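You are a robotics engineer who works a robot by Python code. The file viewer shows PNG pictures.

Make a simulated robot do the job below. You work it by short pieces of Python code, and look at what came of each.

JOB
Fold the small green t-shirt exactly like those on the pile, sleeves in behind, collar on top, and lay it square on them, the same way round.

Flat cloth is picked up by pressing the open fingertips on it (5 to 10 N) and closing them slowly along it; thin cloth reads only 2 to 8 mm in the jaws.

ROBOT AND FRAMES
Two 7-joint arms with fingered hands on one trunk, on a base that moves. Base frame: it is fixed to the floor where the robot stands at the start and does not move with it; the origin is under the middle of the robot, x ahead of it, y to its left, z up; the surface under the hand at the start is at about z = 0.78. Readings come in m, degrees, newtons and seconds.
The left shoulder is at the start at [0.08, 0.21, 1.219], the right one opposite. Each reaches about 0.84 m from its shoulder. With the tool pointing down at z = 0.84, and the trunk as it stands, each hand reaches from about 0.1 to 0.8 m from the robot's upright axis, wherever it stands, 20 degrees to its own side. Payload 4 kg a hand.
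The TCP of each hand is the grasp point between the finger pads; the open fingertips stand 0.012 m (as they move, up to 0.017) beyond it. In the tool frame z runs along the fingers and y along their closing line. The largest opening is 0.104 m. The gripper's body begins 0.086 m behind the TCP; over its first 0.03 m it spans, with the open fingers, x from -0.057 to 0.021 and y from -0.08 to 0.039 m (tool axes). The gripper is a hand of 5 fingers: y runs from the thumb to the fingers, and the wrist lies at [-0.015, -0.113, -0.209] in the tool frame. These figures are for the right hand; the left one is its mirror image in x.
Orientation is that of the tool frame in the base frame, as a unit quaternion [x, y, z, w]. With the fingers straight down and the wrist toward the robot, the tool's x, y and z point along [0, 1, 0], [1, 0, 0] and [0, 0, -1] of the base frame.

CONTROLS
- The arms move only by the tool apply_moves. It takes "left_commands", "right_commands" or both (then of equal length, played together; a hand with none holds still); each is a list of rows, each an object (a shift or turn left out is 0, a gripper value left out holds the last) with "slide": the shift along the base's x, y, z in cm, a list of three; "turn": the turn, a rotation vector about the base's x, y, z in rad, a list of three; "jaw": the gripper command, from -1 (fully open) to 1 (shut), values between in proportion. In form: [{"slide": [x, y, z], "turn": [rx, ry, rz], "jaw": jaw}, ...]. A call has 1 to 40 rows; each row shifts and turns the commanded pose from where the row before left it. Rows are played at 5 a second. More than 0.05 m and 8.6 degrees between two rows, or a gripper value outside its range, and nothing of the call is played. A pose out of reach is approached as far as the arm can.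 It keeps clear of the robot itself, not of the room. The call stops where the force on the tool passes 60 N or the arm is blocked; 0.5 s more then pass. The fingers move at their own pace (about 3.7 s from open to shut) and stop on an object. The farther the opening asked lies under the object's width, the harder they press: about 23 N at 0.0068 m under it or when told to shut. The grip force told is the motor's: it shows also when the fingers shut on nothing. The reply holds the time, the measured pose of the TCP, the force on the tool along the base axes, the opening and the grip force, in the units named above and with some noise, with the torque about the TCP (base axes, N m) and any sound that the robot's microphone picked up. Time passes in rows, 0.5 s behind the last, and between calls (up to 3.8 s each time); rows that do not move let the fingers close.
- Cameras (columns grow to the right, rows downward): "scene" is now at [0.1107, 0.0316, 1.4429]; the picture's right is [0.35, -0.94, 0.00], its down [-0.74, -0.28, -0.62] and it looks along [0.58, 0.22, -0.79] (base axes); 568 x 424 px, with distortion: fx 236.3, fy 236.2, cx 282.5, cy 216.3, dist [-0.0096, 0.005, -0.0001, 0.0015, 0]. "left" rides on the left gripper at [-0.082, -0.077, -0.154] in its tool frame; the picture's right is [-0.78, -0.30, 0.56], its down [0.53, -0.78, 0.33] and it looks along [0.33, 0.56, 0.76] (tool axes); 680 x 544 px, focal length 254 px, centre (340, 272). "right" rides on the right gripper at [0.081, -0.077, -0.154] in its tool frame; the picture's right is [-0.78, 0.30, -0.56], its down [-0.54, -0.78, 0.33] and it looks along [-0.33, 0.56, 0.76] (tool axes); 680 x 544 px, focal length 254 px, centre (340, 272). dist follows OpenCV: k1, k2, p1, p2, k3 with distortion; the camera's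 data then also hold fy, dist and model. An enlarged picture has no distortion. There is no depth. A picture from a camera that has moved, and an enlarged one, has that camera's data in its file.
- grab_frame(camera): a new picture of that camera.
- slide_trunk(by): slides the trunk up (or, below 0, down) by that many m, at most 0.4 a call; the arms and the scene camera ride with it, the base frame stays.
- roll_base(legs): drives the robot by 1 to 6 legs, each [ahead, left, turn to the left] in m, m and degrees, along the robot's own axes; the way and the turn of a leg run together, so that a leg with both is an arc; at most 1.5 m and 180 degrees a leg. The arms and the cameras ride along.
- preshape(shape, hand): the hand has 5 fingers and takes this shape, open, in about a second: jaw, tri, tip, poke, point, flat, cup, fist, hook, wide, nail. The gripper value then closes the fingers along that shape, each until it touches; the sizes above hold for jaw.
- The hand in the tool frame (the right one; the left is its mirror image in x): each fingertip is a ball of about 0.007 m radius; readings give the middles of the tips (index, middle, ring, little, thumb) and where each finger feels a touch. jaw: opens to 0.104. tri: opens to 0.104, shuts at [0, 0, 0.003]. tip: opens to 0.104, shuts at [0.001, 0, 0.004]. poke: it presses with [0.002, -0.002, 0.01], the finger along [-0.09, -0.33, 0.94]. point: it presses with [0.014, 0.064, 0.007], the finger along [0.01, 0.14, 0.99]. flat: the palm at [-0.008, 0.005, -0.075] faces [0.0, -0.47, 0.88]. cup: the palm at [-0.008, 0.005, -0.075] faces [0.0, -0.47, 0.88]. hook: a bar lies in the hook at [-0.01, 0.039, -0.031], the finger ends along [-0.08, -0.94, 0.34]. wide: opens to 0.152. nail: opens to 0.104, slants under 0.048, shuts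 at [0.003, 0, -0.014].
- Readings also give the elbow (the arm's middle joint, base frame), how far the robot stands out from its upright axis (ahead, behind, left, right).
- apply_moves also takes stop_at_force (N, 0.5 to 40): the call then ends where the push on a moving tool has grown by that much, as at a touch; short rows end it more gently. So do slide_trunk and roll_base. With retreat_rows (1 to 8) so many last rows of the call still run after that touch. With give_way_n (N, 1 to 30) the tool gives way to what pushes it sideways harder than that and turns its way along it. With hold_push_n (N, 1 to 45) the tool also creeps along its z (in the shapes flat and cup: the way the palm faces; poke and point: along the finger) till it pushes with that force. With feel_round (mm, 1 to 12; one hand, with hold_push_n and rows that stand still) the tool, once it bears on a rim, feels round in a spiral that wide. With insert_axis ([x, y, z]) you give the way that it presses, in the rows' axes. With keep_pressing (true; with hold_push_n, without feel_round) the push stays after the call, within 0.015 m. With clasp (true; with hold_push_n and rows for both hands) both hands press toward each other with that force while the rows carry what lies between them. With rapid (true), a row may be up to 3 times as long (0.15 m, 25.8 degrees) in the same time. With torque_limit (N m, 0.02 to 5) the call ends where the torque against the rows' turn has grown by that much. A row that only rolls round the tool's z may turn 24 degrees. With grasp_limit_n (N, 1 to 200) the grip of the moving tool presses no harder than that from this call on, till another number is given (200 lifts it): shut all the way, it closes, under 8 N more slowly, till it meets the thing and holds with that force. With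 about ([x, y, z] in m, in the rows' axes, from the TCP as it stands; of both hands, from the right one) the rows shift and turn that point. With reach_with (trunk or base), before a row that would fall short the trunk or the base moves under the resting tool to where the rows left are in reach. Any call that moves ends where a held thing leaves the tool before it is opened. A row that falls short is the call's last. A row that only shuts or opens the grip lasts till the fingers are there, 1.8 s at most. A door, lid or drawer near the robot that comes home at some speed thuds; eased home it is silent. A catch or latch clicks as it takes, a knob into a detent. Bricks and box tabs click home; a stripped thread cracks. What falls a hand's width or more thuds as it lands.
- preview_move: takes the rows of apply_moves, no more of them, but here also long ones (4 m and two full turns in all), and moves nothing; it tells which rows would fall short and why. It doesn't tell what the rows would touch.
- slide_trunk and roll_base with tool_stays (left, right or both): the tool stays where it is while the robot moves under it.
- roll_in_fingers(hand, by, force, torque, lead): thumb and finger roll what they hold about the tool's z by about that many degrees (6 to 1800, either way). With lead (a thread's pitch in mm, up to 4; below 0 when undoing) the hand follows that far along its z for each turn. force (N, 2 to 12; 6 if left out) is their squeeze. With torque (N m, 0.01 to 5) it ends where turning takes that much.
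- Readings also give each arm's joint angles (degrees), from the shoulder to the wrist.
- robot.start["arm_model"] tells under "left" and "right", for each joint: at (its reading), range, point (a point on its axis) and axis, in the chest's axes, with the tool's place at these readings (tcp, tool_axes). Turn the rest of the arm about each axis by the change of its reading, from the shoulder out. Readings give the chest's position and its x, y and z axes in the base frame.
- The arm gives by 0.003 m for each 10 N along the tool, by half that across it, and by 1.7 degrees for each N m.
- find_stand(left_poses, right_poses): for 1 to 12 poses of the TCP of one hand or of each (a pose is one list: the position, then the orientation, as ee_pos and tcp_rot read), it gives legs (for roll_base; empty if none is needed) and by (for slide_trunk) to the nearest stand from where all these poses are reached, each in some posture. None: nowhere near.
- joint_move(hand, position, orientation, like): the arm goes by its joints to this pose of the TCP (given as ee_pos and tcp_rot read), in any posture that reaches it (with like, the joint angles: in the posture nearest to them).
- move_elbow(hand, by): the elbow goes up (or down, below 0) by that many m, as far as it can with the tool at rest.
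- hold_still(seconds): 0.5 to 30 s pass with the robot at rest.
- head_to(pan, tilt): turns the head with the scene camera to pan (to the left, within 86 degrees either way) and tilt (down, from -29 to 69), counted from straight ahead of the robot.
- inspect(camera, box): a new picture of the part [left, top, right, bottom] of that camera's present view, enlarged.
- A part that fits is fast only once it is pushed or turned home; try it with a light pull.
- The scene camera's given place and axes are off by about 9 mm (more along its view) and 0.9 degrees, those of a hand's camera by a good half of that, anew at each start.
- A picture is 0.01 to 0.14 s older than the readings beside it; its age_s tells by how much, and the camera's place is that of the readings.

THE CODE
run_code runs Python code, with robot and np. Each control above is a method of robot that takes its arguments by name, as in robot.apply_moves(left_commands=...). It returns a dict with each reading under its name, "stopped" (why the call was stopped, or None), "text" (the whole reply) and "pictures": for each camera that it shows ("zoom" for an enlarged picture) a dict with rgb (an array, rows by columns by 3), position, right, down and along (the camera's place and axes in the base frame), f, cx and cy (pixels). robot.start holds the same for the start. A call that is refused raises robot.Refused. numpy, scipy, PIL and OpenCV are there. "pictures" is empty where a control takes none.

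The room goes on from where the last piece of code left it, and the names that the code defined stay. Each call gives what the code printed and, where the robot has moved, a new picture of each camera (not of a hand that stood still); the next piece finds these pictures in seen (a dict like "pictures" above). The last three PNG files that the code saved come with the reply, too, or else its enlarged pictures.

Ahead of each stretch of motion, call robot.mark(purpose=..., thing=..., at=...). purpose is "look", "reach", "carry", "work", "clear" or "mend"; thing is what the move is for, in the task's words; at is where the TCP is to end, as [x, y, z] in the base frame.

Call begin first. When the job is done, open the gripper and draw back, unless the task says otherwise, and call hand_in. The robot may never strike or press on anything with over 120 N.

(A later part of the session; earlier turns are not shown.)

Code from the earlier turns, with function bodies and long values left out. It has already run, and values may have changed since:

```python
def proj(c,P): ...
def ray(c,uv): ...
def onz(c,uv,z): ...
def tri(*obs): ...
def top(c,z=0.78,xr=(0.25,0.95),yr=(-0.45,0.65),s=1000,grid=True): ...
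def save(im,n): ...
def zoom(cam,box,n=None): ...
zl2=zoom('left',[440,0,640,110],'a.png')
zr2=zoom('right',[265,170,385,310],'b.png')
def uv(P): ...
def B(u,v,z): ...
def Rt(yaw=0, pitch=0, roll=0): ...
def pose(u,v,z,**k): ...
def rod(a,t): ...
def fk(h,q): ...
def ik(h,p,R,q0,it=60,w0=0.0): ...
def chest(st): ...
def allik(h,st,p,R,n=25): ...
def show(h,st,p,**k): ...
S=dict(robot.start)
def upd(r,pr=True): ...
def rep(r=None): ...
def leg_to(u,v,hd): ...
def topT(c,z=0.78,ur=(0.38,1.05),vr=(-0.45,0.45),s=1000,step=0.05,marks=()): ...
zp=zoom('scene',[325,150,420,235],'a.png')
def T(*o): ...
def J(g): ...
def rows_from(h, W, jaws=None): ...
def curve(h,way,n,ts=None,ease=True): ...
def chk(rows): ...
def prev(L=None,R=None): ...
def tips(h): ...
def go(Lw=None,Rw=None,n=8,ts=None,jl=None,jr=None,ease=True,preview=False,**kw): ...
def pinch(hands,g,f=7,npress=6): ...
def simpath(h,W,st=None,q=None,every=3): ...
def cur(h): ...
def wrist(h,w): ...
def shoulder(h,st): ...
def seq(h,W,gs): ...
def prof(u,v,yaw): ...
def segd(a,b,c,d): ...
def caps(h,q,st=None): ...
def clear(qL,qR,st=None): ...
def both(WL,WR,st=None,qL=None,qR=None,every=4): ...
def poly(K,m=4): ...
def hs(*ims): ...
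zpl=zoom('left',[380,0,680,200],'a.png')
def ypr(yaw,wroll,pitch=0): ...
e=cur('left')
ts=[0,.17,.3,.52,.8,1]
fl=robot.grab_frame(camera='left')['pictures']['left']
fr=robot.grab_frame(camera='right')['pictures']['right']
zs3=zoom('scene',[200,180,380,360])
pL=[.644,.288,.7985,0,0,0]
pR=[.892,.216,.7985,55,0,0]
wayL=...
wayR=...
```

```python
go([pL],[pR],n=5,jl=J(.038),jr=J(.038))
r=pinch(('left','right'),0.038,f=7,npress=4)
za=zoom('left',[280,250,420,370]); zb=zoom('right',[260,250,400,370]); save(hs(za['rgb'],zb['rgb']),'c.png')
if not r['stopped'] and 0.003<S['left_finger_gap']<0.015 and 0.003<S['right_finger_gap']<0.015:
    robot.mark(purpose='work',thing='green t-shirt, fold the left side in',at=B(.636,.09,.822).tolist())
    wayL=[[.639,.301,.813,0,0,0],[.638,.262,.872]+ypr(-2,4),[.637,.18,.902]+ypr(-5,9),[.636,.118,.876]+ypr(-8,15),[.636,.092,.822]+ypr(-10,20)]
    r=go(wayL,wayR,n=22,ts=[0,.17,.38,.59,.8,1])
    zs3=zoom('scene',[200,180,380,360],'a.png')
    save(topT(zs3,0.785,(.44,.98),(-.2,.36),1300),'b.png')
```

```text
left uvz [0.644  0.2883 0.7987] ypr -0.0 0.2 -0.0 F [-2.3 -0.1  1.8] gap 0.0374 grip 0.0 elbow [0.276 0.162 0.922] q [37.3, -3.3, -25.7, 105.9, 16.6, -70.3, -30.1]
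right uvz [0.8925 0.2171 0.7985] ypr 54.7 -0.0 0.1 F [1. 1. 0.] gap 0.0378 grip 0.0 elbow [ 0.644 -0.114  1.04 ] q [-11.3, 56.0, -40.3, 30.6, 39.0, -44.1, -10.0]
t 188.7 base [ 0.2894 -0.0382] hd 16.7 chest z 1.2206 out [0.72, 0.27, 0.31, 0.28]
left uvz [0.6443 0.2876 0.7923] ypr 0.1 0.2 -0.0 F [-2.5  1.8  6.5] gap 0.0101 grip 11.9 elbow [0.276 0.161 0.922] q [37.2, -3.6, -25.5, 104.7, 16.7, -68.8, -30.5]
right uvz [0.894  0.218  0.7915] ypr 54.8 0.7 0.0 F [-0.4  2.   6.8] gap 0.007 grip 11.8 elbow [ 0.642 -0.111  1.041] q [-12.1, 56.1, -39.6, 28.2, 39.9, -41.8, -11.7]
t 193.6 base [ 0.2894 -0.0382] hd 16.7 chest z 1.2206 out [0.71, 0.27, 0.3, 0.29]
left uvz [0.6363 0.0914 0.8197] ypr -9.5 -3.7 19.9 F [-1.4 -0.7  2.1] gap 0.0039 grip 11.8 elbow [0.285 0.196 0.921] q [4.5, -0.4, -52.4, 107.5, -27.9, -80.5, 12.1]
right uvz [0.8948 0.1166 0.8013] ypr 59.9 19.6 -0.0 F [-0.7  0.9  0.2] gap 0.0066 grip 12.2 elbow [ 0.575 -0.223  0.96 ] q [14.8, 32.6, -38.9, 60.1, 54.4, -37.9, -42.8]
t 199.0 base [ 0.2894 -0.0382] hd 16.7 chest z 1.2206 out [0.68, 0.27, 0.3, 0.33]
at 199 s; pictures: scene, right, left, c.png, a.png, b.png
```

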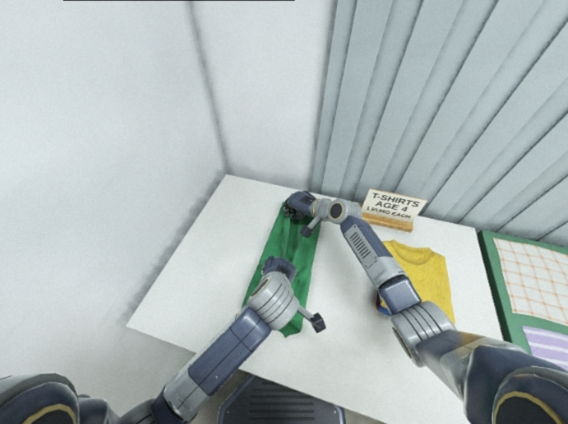

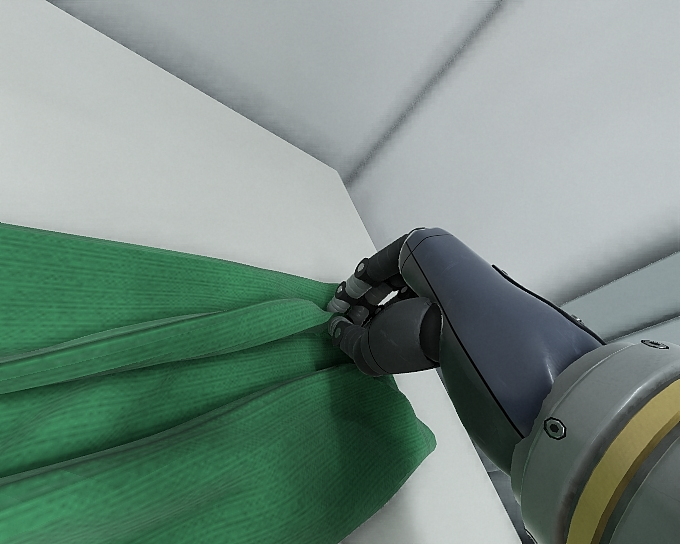

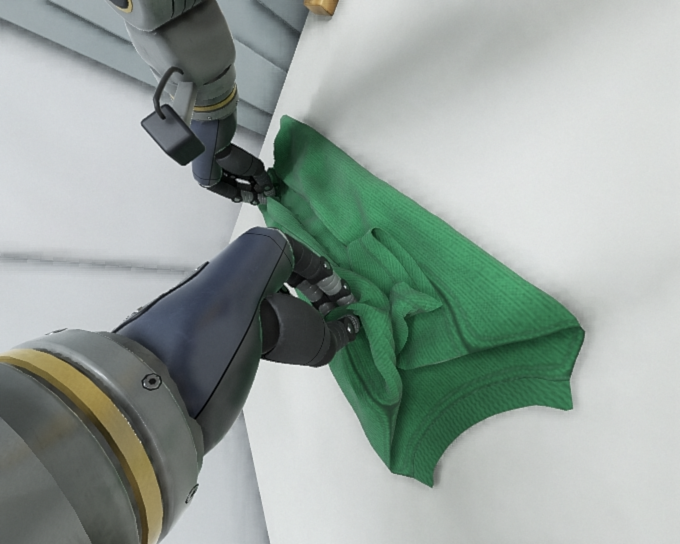

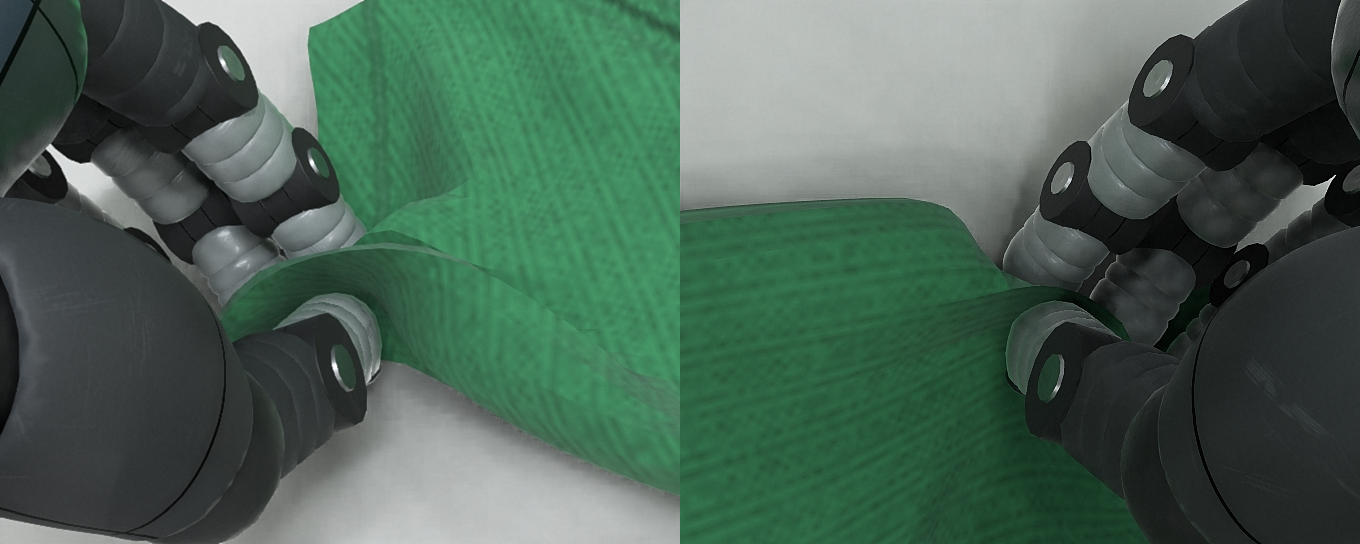

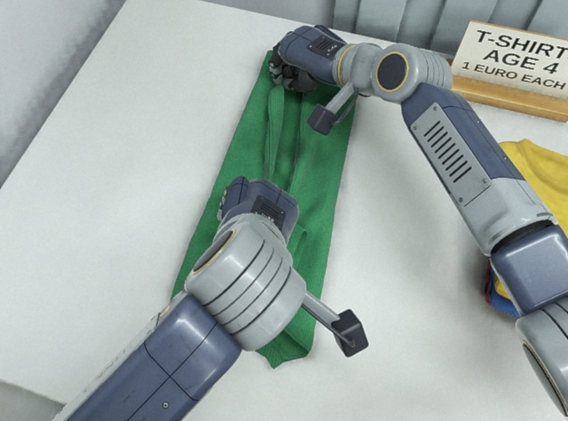

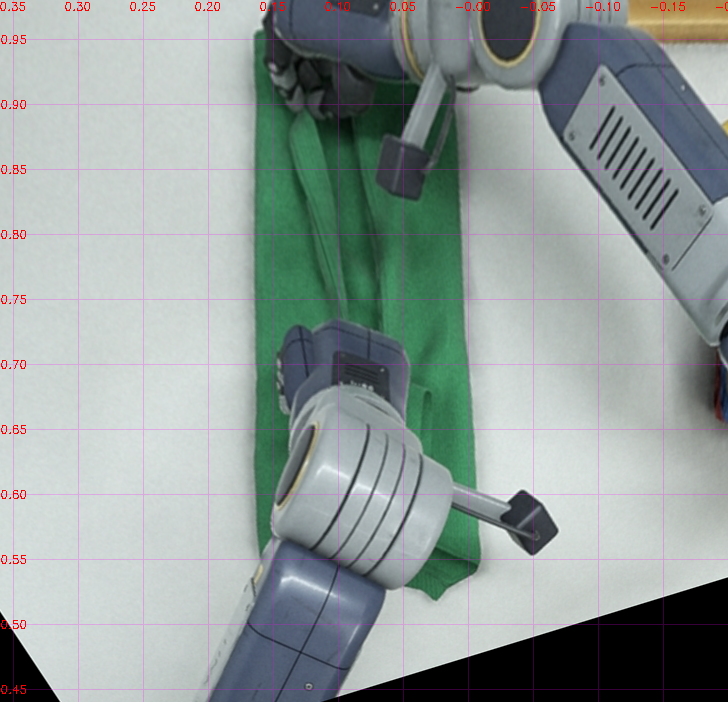

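```python
save(hs(topT(seen['left'],0.786,(.48,1.0),(-.06,.26),1500,0.02),topT(seen['right'],0.786,(.48,1.0),(-.06,.26),1500,0.02)),'b.png')
```

```text
at 199 s; pictures: b.png
```

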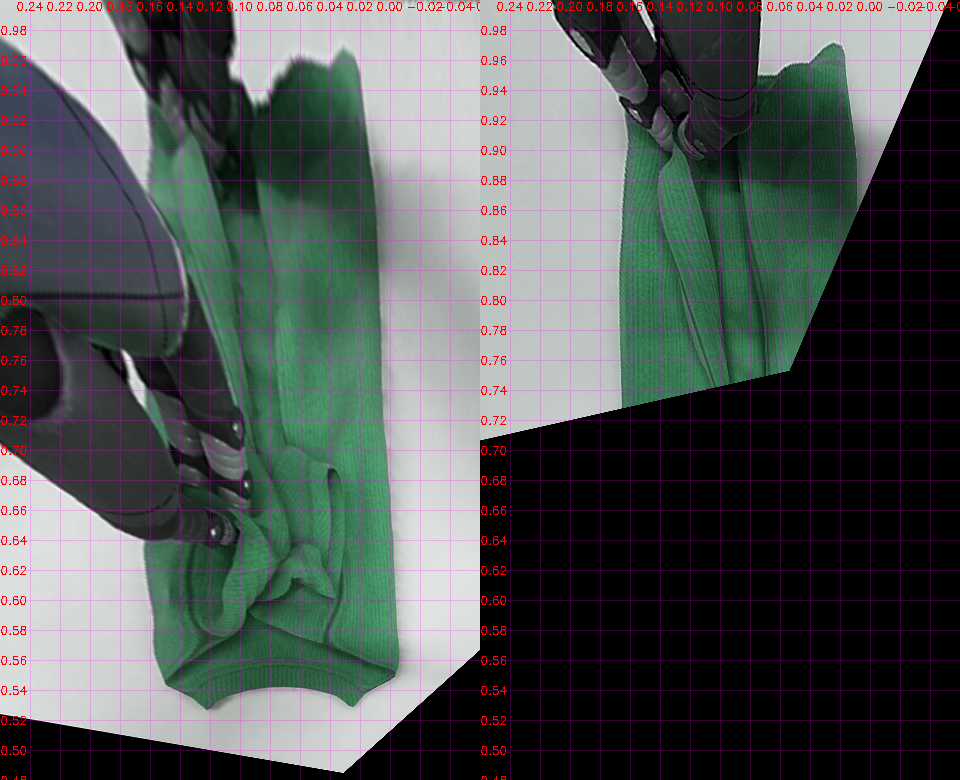

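```python
robot.mark(purpose='work',thing='green t-shirt, set the left fold 9 cm from the middle',at=B(.64,.13,.822).tolist())
wayL=[[.638,.145,.868]+ypr(-8,15),[.64,.212,.89]+ypr(-6,10),[.64,.16,.872]+ypr(-8,15),[.64,.131,.822]+ypr(-10,20)]
wayR=[[.896,.155,.826,58,14,0],[.897,.199,.824,57,10,0],[.897,.178,.823,58,15,0],[.897,.16,.806,60,20,0]]
r=go(wayL,wayR,n=20)
zs3=zoom('scene',[200,180,380,360],'a.png')
fl=robot.grab_frame(camera='left')['pictures']['left']; fr=robot.grab_frame(camera='right')['pictures']['right']
save(hs(topT(zs3,0.786,(.48,1.0),(-.06,.26),1400,0.02),topT(fl,0.786,(.48,1.0),(-.06,.26),1400,0.02),topT(fr,0.786,(.48,1.0),(-.06,.26),1400,0.02)),'b.png')
```

```text
left uvz [0.6399 0.1315 0.8218] ypr -9.7 -3.6 19.7 F [-0.8 -0.   3.4] gap 0.0039 grip 12.0 elbow [0.264 0.183 0.922] q [8.0, -4.5, -44.9, 110.7, -24.7, -75.8, 1.5]
right uvz [0.8963 0.1599 0.8054] ypr 60.0 20.0 0.2 F [ 0.4  2.8 -0.5] gap 0.0066 grip 12.2 elbow [ 0.594 -0.202  0.971] q [8.0, 37.0, -39.5, 54.6, 53.4, -33.6, -37.4]
t 203.4 base [ 0.2894 -0.0382] hd 16.7 chest z 1.2199 out [0.69, 0.27, 0.29, 0.32]
at 203 s; pictures: scene, right, left, a.png, b.png
```

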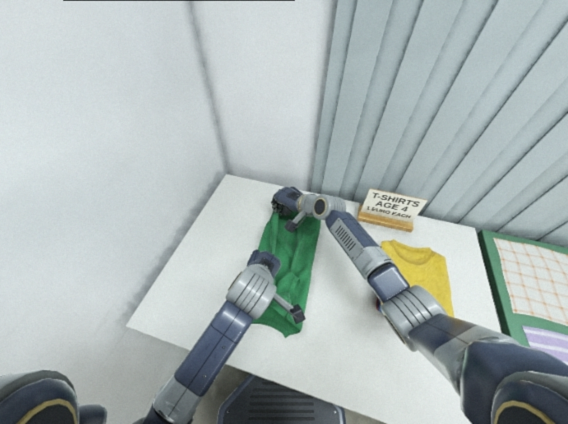

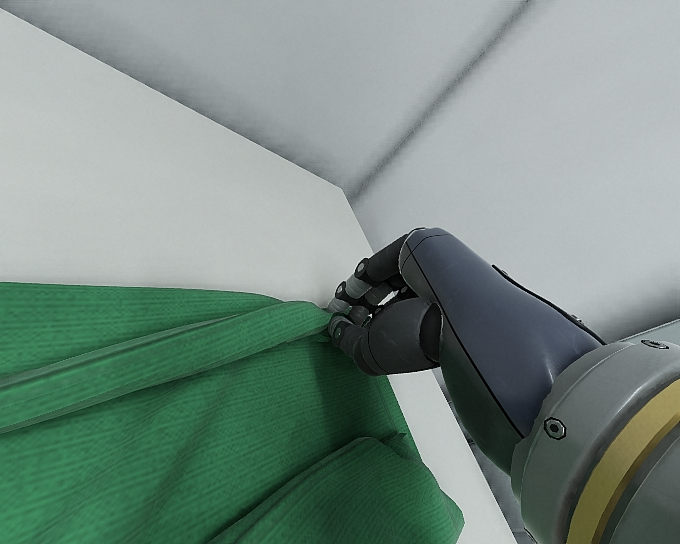

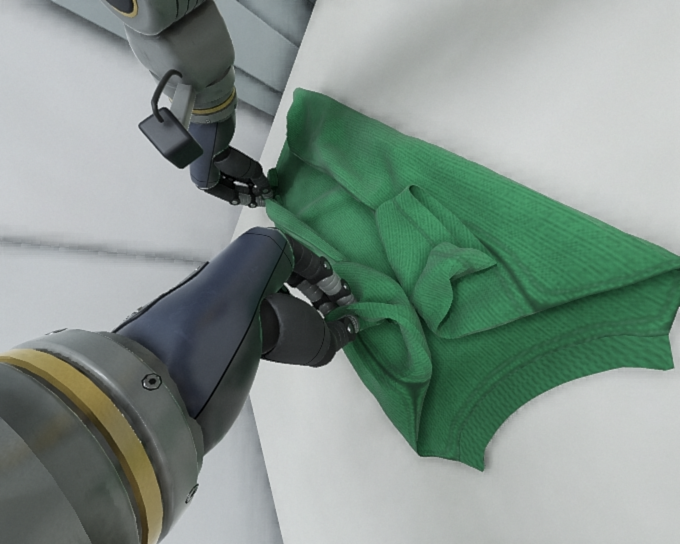

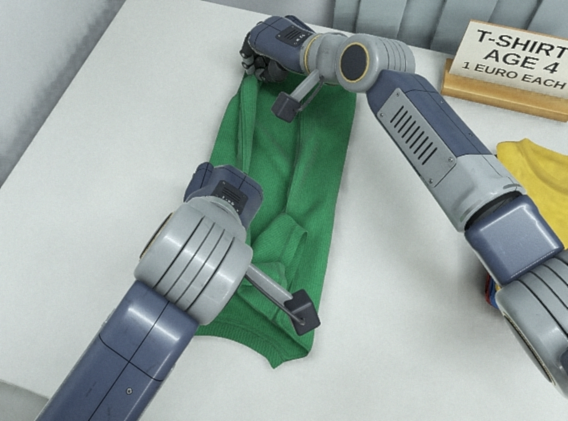

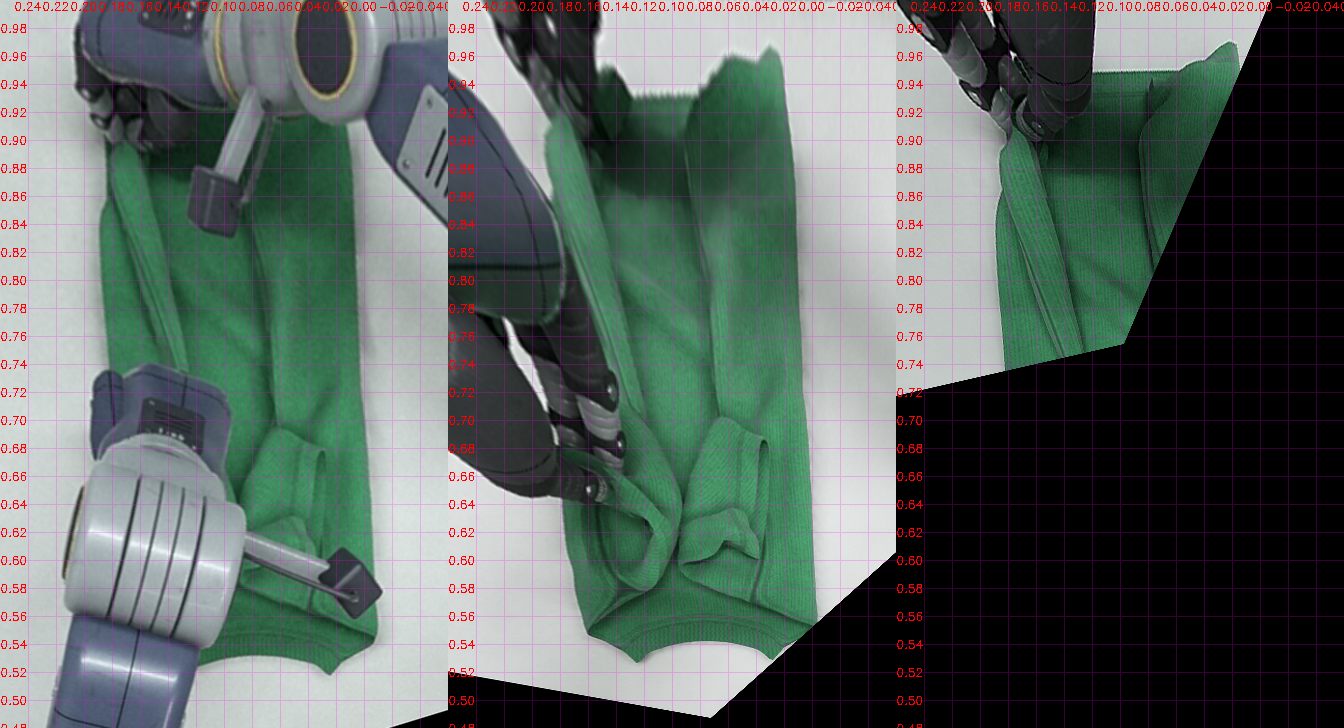

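```python
robot.mark(purpose='clear',thing='green t-shirt',at=B(.68,.17,.89).tolist())
wayL=[[.64,.129,.82]+ypr(-10,20),[.64,.122,.826]+ypr(-10,20),[.645,.125,.865]+ypr(-12,12),[.70,.20,.90,-20,0,0]]
wayR=[[.892,.149,.805,60,20,0],[.886,.127,.806,60,20,0],[.882,.11,.84,52,14,0],[.87,.02,.875,30,4,0]]
ts=[0,.22,.42,.64,1]
both(curve('left',wayL,20,ts,False),curve('right',wayR,20,ts,False),every=5)
r=go(wayL,wayR,n=20,ts=ts,ease=False,jl=J(.03),jr=J(.03))
zs3=zoom('scene',[220,180,350,350],'a.png')
fl=robot.grab_frame(camera='left')['pictures']['left']; fr=robot.grab_frame(camera='right')['pictures']['right']
save(hs(topT(zs3,0.786,(.48,1.0),(-.06,.26),1400,0.05),topT(fl,0.786,(.48,1.0),(-.06,.26),1400,0.05),topT(fr,0.786,(.48,1.0),(-.06,.26),1400,0.05)),'b.png')
```

```text
4 L [ 0.64  0.13  0.82 -9.41 -3.4  19.72] [  8.  -4. -45. 110. -25. -75.   2.] [0.27 0.18 0.92] 0.000 
   R [ 0.89  0.15  0.81 60.   20.    0.  ] [ 10.  35. -40.  57.  53. -35. -38.] [ 0.59 -0.21  0.97] 0.000 (np.float64(0.054), 'fing', 'cam', 'wall', np.float64(0.215))
9 L [ 0.64  0.12  0.84 -9.85 -3.22 17.96] [  8.  -2. -46. 112. -22. -79.   3.] [0.28 0.19 0.92] 0.000 
   R [ 0.88  0.12  0.81 58.42 18.71  0.  ] [ 15.  32. -40.  65.  47. -39. -34.] [ 0.57 -0.22  0.96] 0.000 (np.float64(0.052), 'fing', 'cam', 'wall', np.float64(0.209))
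14 L [  0.65   0.14   0.88 -13.62  -1.85   8.01] [ 13.   5. -40. 118.  -2. -85.  -6.] [0.31 0.2  0.92] 0.000 
   R [ 0.88  0.09  0.85 46.51 10.97  0.  ] [ 14.  32. -38.  77.  24. -54.  -7.] [ 0.57 -0.22  0.96] 0.000 (np.float64(0.047), 'fing', 'cam', 'wall', np.float64(0.196))
19 L [  0.7   0.2   0.9 -20.   -0.    0. ] [ 22.  18. -30. 108.  25. -88. -20.] [0.36 0.24 0.93] 0.000 
   R [ 0.87  0.02  0.87 30.    4.    0.  ] [ 17.  29. -35.  88.  12. -71.   8.] [ 0.56 -0.23  0.95] 0.000 (np.float64(0.112), 'fing', 'cam', 'wall', np.float64(0.148))
left uvz [0.7    0.2002 0.9007] ypr -19.7 0.4 0.1 F [-1.5  2.6  1.4] gap 0.0293 grip 0.1 elbow [0.353 0.247 0.93 ] q [25.7, 18.1, -35.0, 108.7, 25.3, -87.6, -18.4]
right uvz [0.8703 0.0201 0.8757] ypr 30.3 4.0 -0.3 F [-0.7  1.  -1.7] gap 0.0296 grip 0.1 elbow [ 0.555 -0.231  0.949] q [18.1, 28.5, -36.2, 88.9, 11.9, -71.0, 7.8]
t 207.9 base [ 0.2894 -0.0382] hd 16.7 chest z 1.2204 out [0.63, 0.27, 0.31, 0.32]
at 208 s; pictures: scene, right, left, a.png, b.png
```

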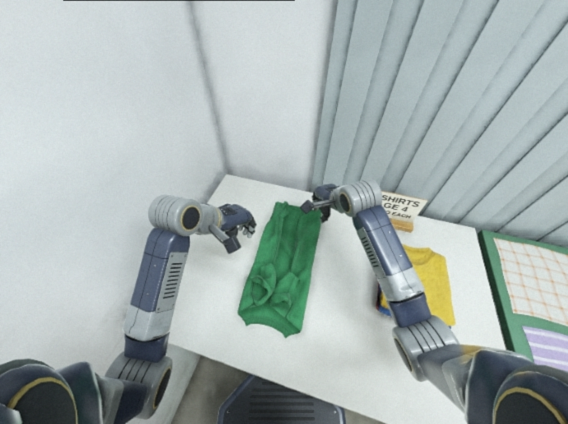

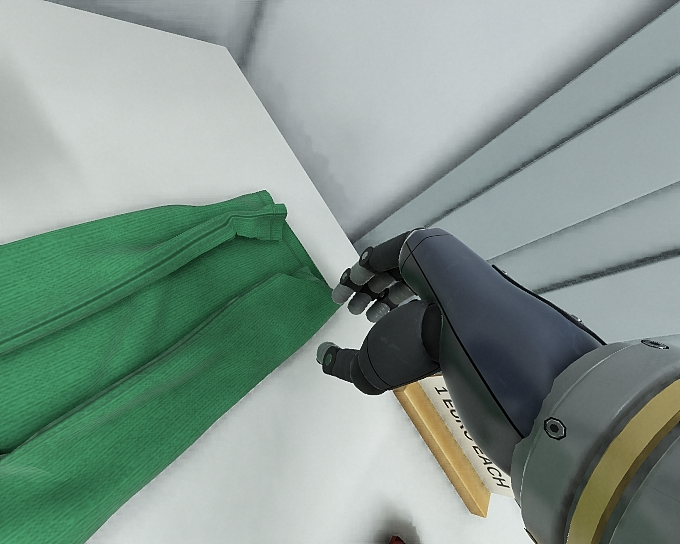

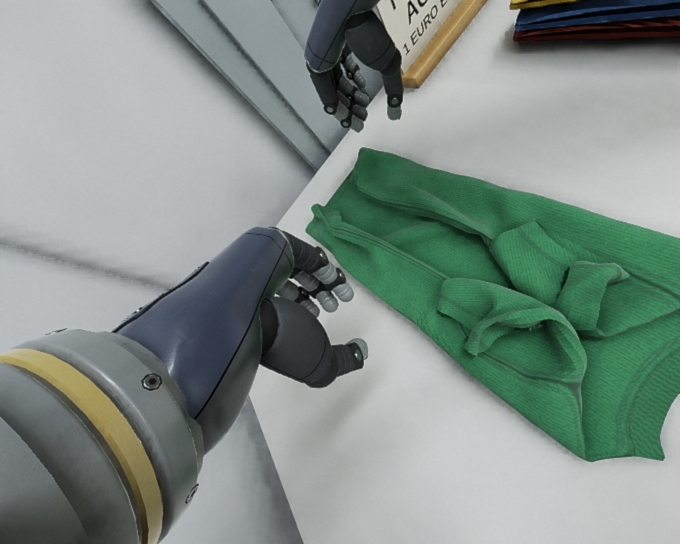

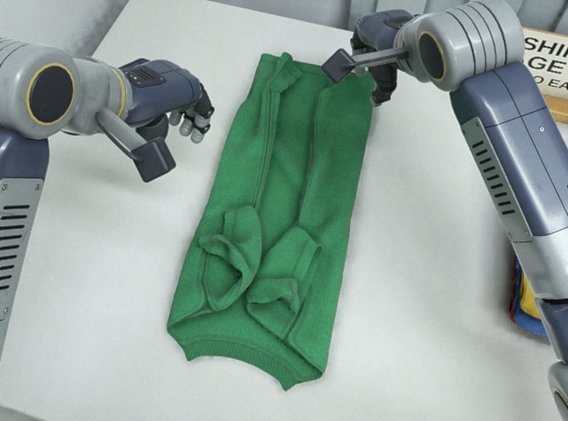

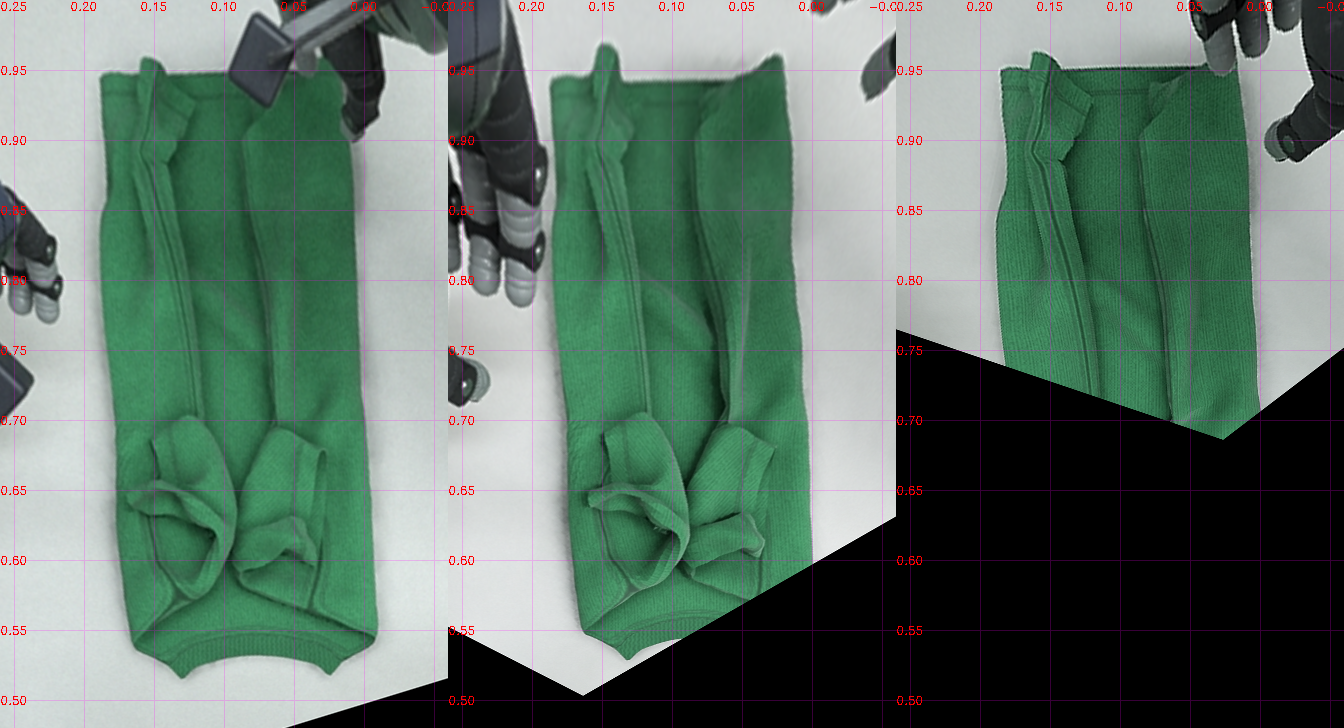

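```python
za=zoom('left',[420,200,650,410],'a.png')
zb=zoom('scene',[235,255,315,335],'b.png')
zc=zoom('right',[190,170,350,330],'c.png')
```

```text
at 208 s; pictures: a.png, b.png, c.png
```

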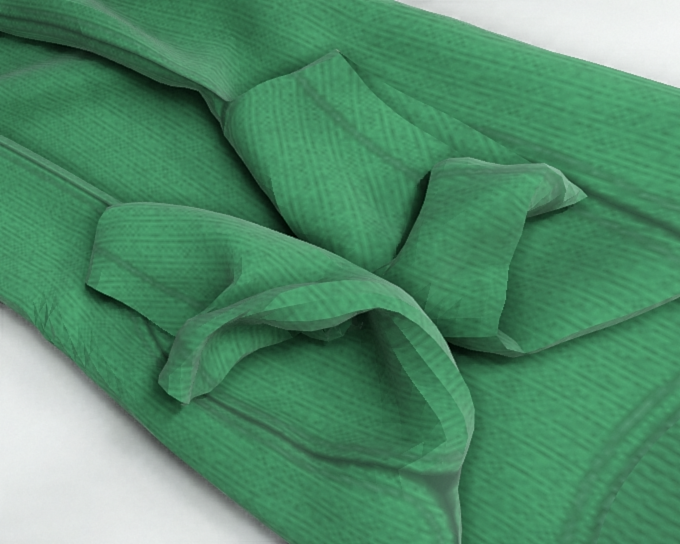

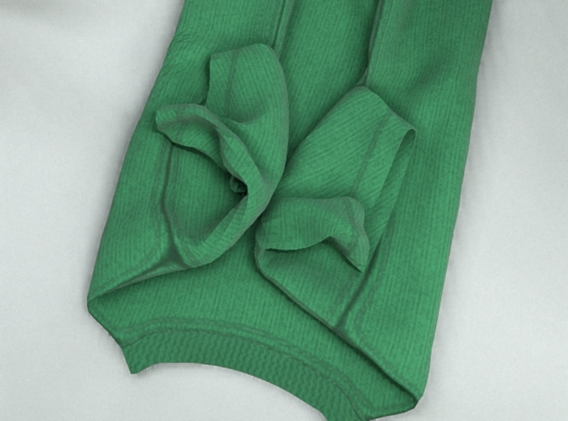

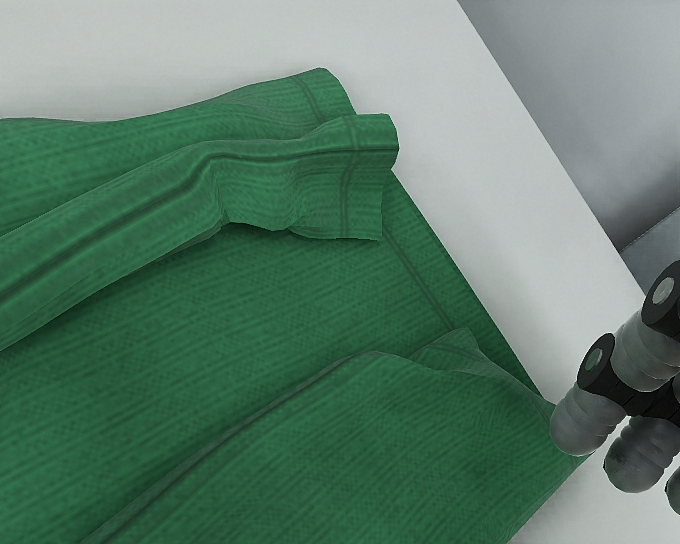

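```python
for n,a,b in [('Ltip',(160,382),(157,116)),('Llow',(88,285),(211,56)),('Larch',(372,300),(232,135)),('Rlow',(338,51),(415,131)),('Rtip',(585,196),(360,268)),('Rpit',(228,104),(364,85)),('Lseamend',(458,470),(186,264))]:
    print(n,T((za,a),(zb,b)))
```

```text
Ltip (array([0.6417, 0.1614, 0.8017]), array([0.0045, 0.0045]))
Llow (array([0.6855, 0.1495, 0.7943]), array([0.0018, 0.0018]))
Larch (array([0.6156, 0.11  , 0.863 ]), array([0.0016, 0.0016]))
Rlow (array([0.6787, 0.0273, 0.7869]), array([0.0012, 0.0012]))
Rtip (array([0.6009, 0.0361, 0.7781]), array([0.0015, 0.0015]))
Rpit (array([0.6957, 0.062 , 0.7879]), array([0.0006, 0.0006]))
Lseamend (array([0.5766, 0.1237, 0.7762]), array([0.0022, 0.0022]))
at 208 s; pictures: none, as the robot has not moved
```

```python
obs={'FL':[(zp,(149,93)),(zr2,(259,73)),(zl2,(83,143)),(zpl,(46,318))],
'cL':[(zp,(194,85)),(zr2,(317,79)),(zpl,(28,259)),(zl2,(101,97))],
'cR':[(zp,(325,98)),(zr2,(448,153)),(zpl,(99,66))],
'NL':[(zp,(159,283)),(zr2,(198,360)),(zl2,(396,168))],
'NR':[(zp,(421,313)),(zr2,(476,470))],'FR':[(zp,(386,120)),(zr2,(498,208))]}
for k,o in obs.items(): print(k,T(*o))
save(hs(topT(zp,0.825,(.62,.92),(-.40,-.14),1800,0.02),topT(zr2,0.825,(.62,.92),(-.40,-.14),1800,0.02)),'a.png')
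```

```text
FL (array([ 0.8557, -0.1792,  0.8233]), array([0.0028, 0.0021, 0.0034, 0.0017]))
cL (array([ 0.8795, -0.2164,  0.8181]), array([0.002 , 0.0034, 0.0025, 0.0032]))
cR (array([ 0.8794, -0.3177,  0.8207]), array([0.0011, 0.0022, 0.0032]))
NL (array([ 0.668 , -0.1894,  0.8152]), array([0.0005, 0.0002, 0.0006]))
NR (array([ 0.6642, -0.3628,  0.8245]), array([0.0005, 0.0005]))
FR (array([ 0.8527, -0.3586,  0.8289]), array([0.0001, 0.0001]))
at 208 s; pictures: a.png
```

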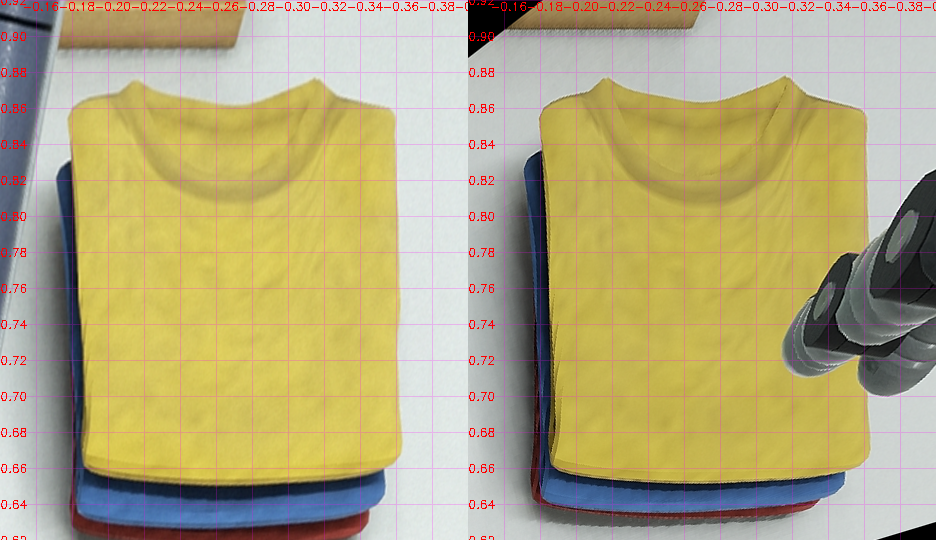

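```python
robot.mark(purpose='work',thing='green t-shirt, pat the left sleeve flat',at=B(.622,.115,.80).tolist())
r=go([[.635,.14,.85,-8,0,0],[.622,.124,.822,-5,0,0],[.622,.115,.80,-5,0,0]],None,n=13,ts=[0,.5,.75,1],jl=J(.036))
robot.mark(purpose='reach',thing='green t-shirt, hem of the strip',at=B(.931,.165,.795).tolist())
wayL=[[.625,.116,.84,-6,0,0],[.76,.15,.875,-17,0,0],[.91,.165,.855,-26,0,0],[.928,.165,.83,-27,0,0]]
wayR=[[.872,.02,.875,30,4,0],[.885,.022,.87,31,3,0],[.915,.033,.852,33,0,0],[.928,.037,.83,33,0,0]]
ts=[0,.18,.5,.82,1]
both(curve('left',wayL,20,ts),curve('right',wayR,20,ts),every=5)
go(wayL,wayR,n=20,ts=ts,preview=True)
```

```text
left uvz [0.622  0.1143 0.8   ] ypr -4.9 -0.3 -0.1 F [-0.9  2.7  4.5] gap 0.0359 grip 0.0 elbow [0.219 0.139 0.936] q [19.4, -15.9, -39.9, 113.0, -7.3, -63.8, -4.8]
right uvz [0.8704 0.0204 0.8757] ypr 30.3 4.0 -0.3 F [-0.9  0.7 -1.7] gap 0.0296 grip 0.1 elbow [ 0.556 -0.23   0.95 ] q [17.9, 28.7, -36.2, 88.6, 12.0, -70.9, 7.9]
t 211.0 base [ 0.2894 -0.0382] hd 16.7 chest z 1.2205 out [0.63, 0.27, 0.29, 0.32]
4 L [ 0.63  0.12  0.84 -6.03  0.    0.  ] [ 20. -11. -42. 118.  -5. -73.  -4.] [0.24 0.15 0.93] 0.000 
   R [ 0.87  0.02  0.87 30.    4.    0.  ] [ 18.  29. -36.  88.  12. -70.   8.] [ 0.56 -0.23  0.95] 0.000 (np.float64(0.117), 'fing', 'cam', 'wall', np.float64(0.232))
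9 L [  0.76   0.15   0.88 -17.     0.     0.  ] [ 17.  27. -42.  95.  22. -77.  -4.] [0.4  0.26 0.95] 0.000 
   R [ 0.88  0.02  0.87 31.    3.    0.  ] [ 17.  32. -36.  83.  14. -69.   7.] [ 0.57 -0.23  0.96] 0.000 (np.float64(0.062), 'cam', 'cam', 'wall', np.float64(0.133))
14 L [  0.91   0.16   0.86 -25.98   0.     0.  ] [  2.  53. -37.  47.  43. -59. -23.] [0.52 0.27 1.03] 0.000 
   R [ 0.91  0.03  0.85 33.    0.    0.  ] [ 14.  39. -35.  71.  19. -66.   4.] [ 0.6  -0.22  0.98] 0.000 (np.float64(0.011), 'cam', 'cam', 'wall', np.float64(0.126))
19 L [  0.93   0.16   0.83 -27.     0.     0.  ] [ -2.  57. -35.  34.  47. -53. -30.] [0.53 0.26 1.04] 0.000 
   R [ 0.93  0.04  0.83 33.    0.    0.  ] [ 12.  40. -35.  64.  20. -61.   3.] [ 0.61 -0.22  0.98] 0.000 (np.float64(0.009), 'cam', 'cam', 'wall', np.float64(0.139))
L (np.float64(3.85), np.float64(2.8))
R (np.float64(0.83), np.float64(1.0))
every row is in reach
at 211 s; pictures: scene, left
```

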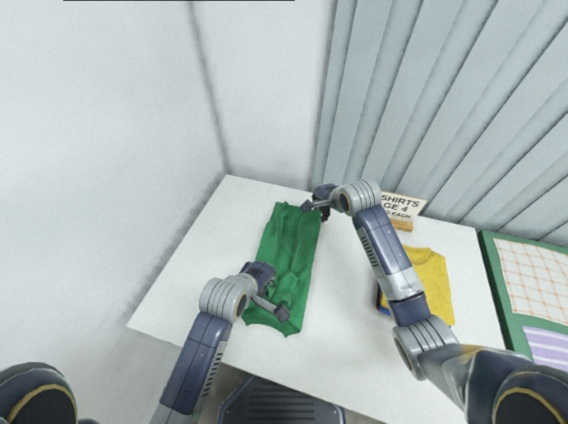

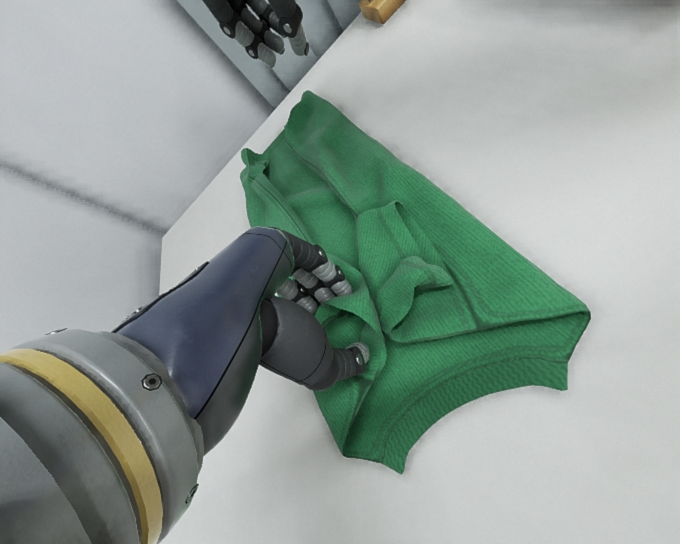

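```python
robot.mark(purpose='work',thing='green t-shirt, pat the left sleeve flat',at=B(.592,.113,.802).tolist())
r=go([[.619,.114,.806,-5,0,0],[.600,.113,.806,-5,0,0],[.592,.113,.801,-5,0,0]],None,n=7,ts=[0,.25,.7,1],ease=False)
robot.mark(purpose='reach',thing='green t-shirt, hem of the strip',at=B(.931,.165,.795).tolist())
wayL=[[.595,.114,.845,-6,0,0],[.75,.155,.88,-19,0,0],[.91,.167,.855,-29,0,0],[.928,.165,.83,-30,0,0]]
wayR=[[.872,.02,.875,30,4,0],[.885,.02,.87,32,3,0],[.915,.031,.852,36,0,0],[.928,.037,.83,36,0,0]]
ts=[0,.2,.5,.82,1]
print(chk(rows_from('left',curve('left',wayL,21,ts))))
r=go(wayL,wayR,n=21,ts=ts,jl=J(.04),jr=J(.04))
fl=robot.grab_frame(camera='left')['pictures']['left']; fr=robot.grab_frame(camera='right')['pictures']['right']
tp=np.vstack([tips('left'),tips('right')])
save(hs(topT(fl,0.786,(.82,1.0),(-.02,.22),2300,0.02,tp),topT(fr,0.786,(.82,1.0),(-.02,.22),2300,0.02,tp)),'c.png')
zs3=zoom('scene',[220,220,350,350],'a.png')
save(topT(zs3,0.786,(.48,.86),(-.06,.26),1800,0.05),'b.png')
```

```text
left uvz [0.5923 0.1129 0.8009] ypr -5.1 0.2 -0.0 F [-0.3  0.7  4. ] gap 0.0367 grip 0.1 elbow [0.183 0.118 0.953] q [17.3, -24.2, -35.5, 117.4, -8.4, -60.3, -9.0]
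right uvz [0.8706 0.0204 0.8756] ypr 30.3 3.8 -0.2 F [-1.   0.7 -1.7] gap 0.0296 grip 0.0 elbow [ 0.556 -0.23   0.95 ] q [17.9, 28.8, -36.2, 88.6, 12.0, -70.9, 7.9]
t 212.7 base [ 0.2894 -0.0382] hd 16.7 chest z 1.2204 out [0.63, 0.27, 0.29, 0.32]
(np.float64(4.41), np.float64(3.5))
left uvz [0.9277 0.1662 0.8299] ypr -29.7 -0.2 -0.0 F [-0.6  1.6  2.6] gap 0.0402 grip 0.1 elbow [0.534 0.259 1.041] q [-1.8, 56.7, -33.2, 34.5, 46.6, -54.4, -33.6]
right uvz [0.9274 0.0366 0.8297] ypr 35.7 0.1 0.0 F [-0.9  2.3 -0.6] gap 0.039 grip 0.0 elbow [ 0.603 -0.217  0.977] q [13.4, 39.2, -34.4, 65.4, 21.8, -61.4, -1.0]
t 218.3 base [ 0.2894 -0.0382] hd 16.7 chest z 1.2199 out [0.74, 0.27, 0.28, 0.33]
at 218 s; pictures: scene, right, left, c.png, a.png, b.png
```

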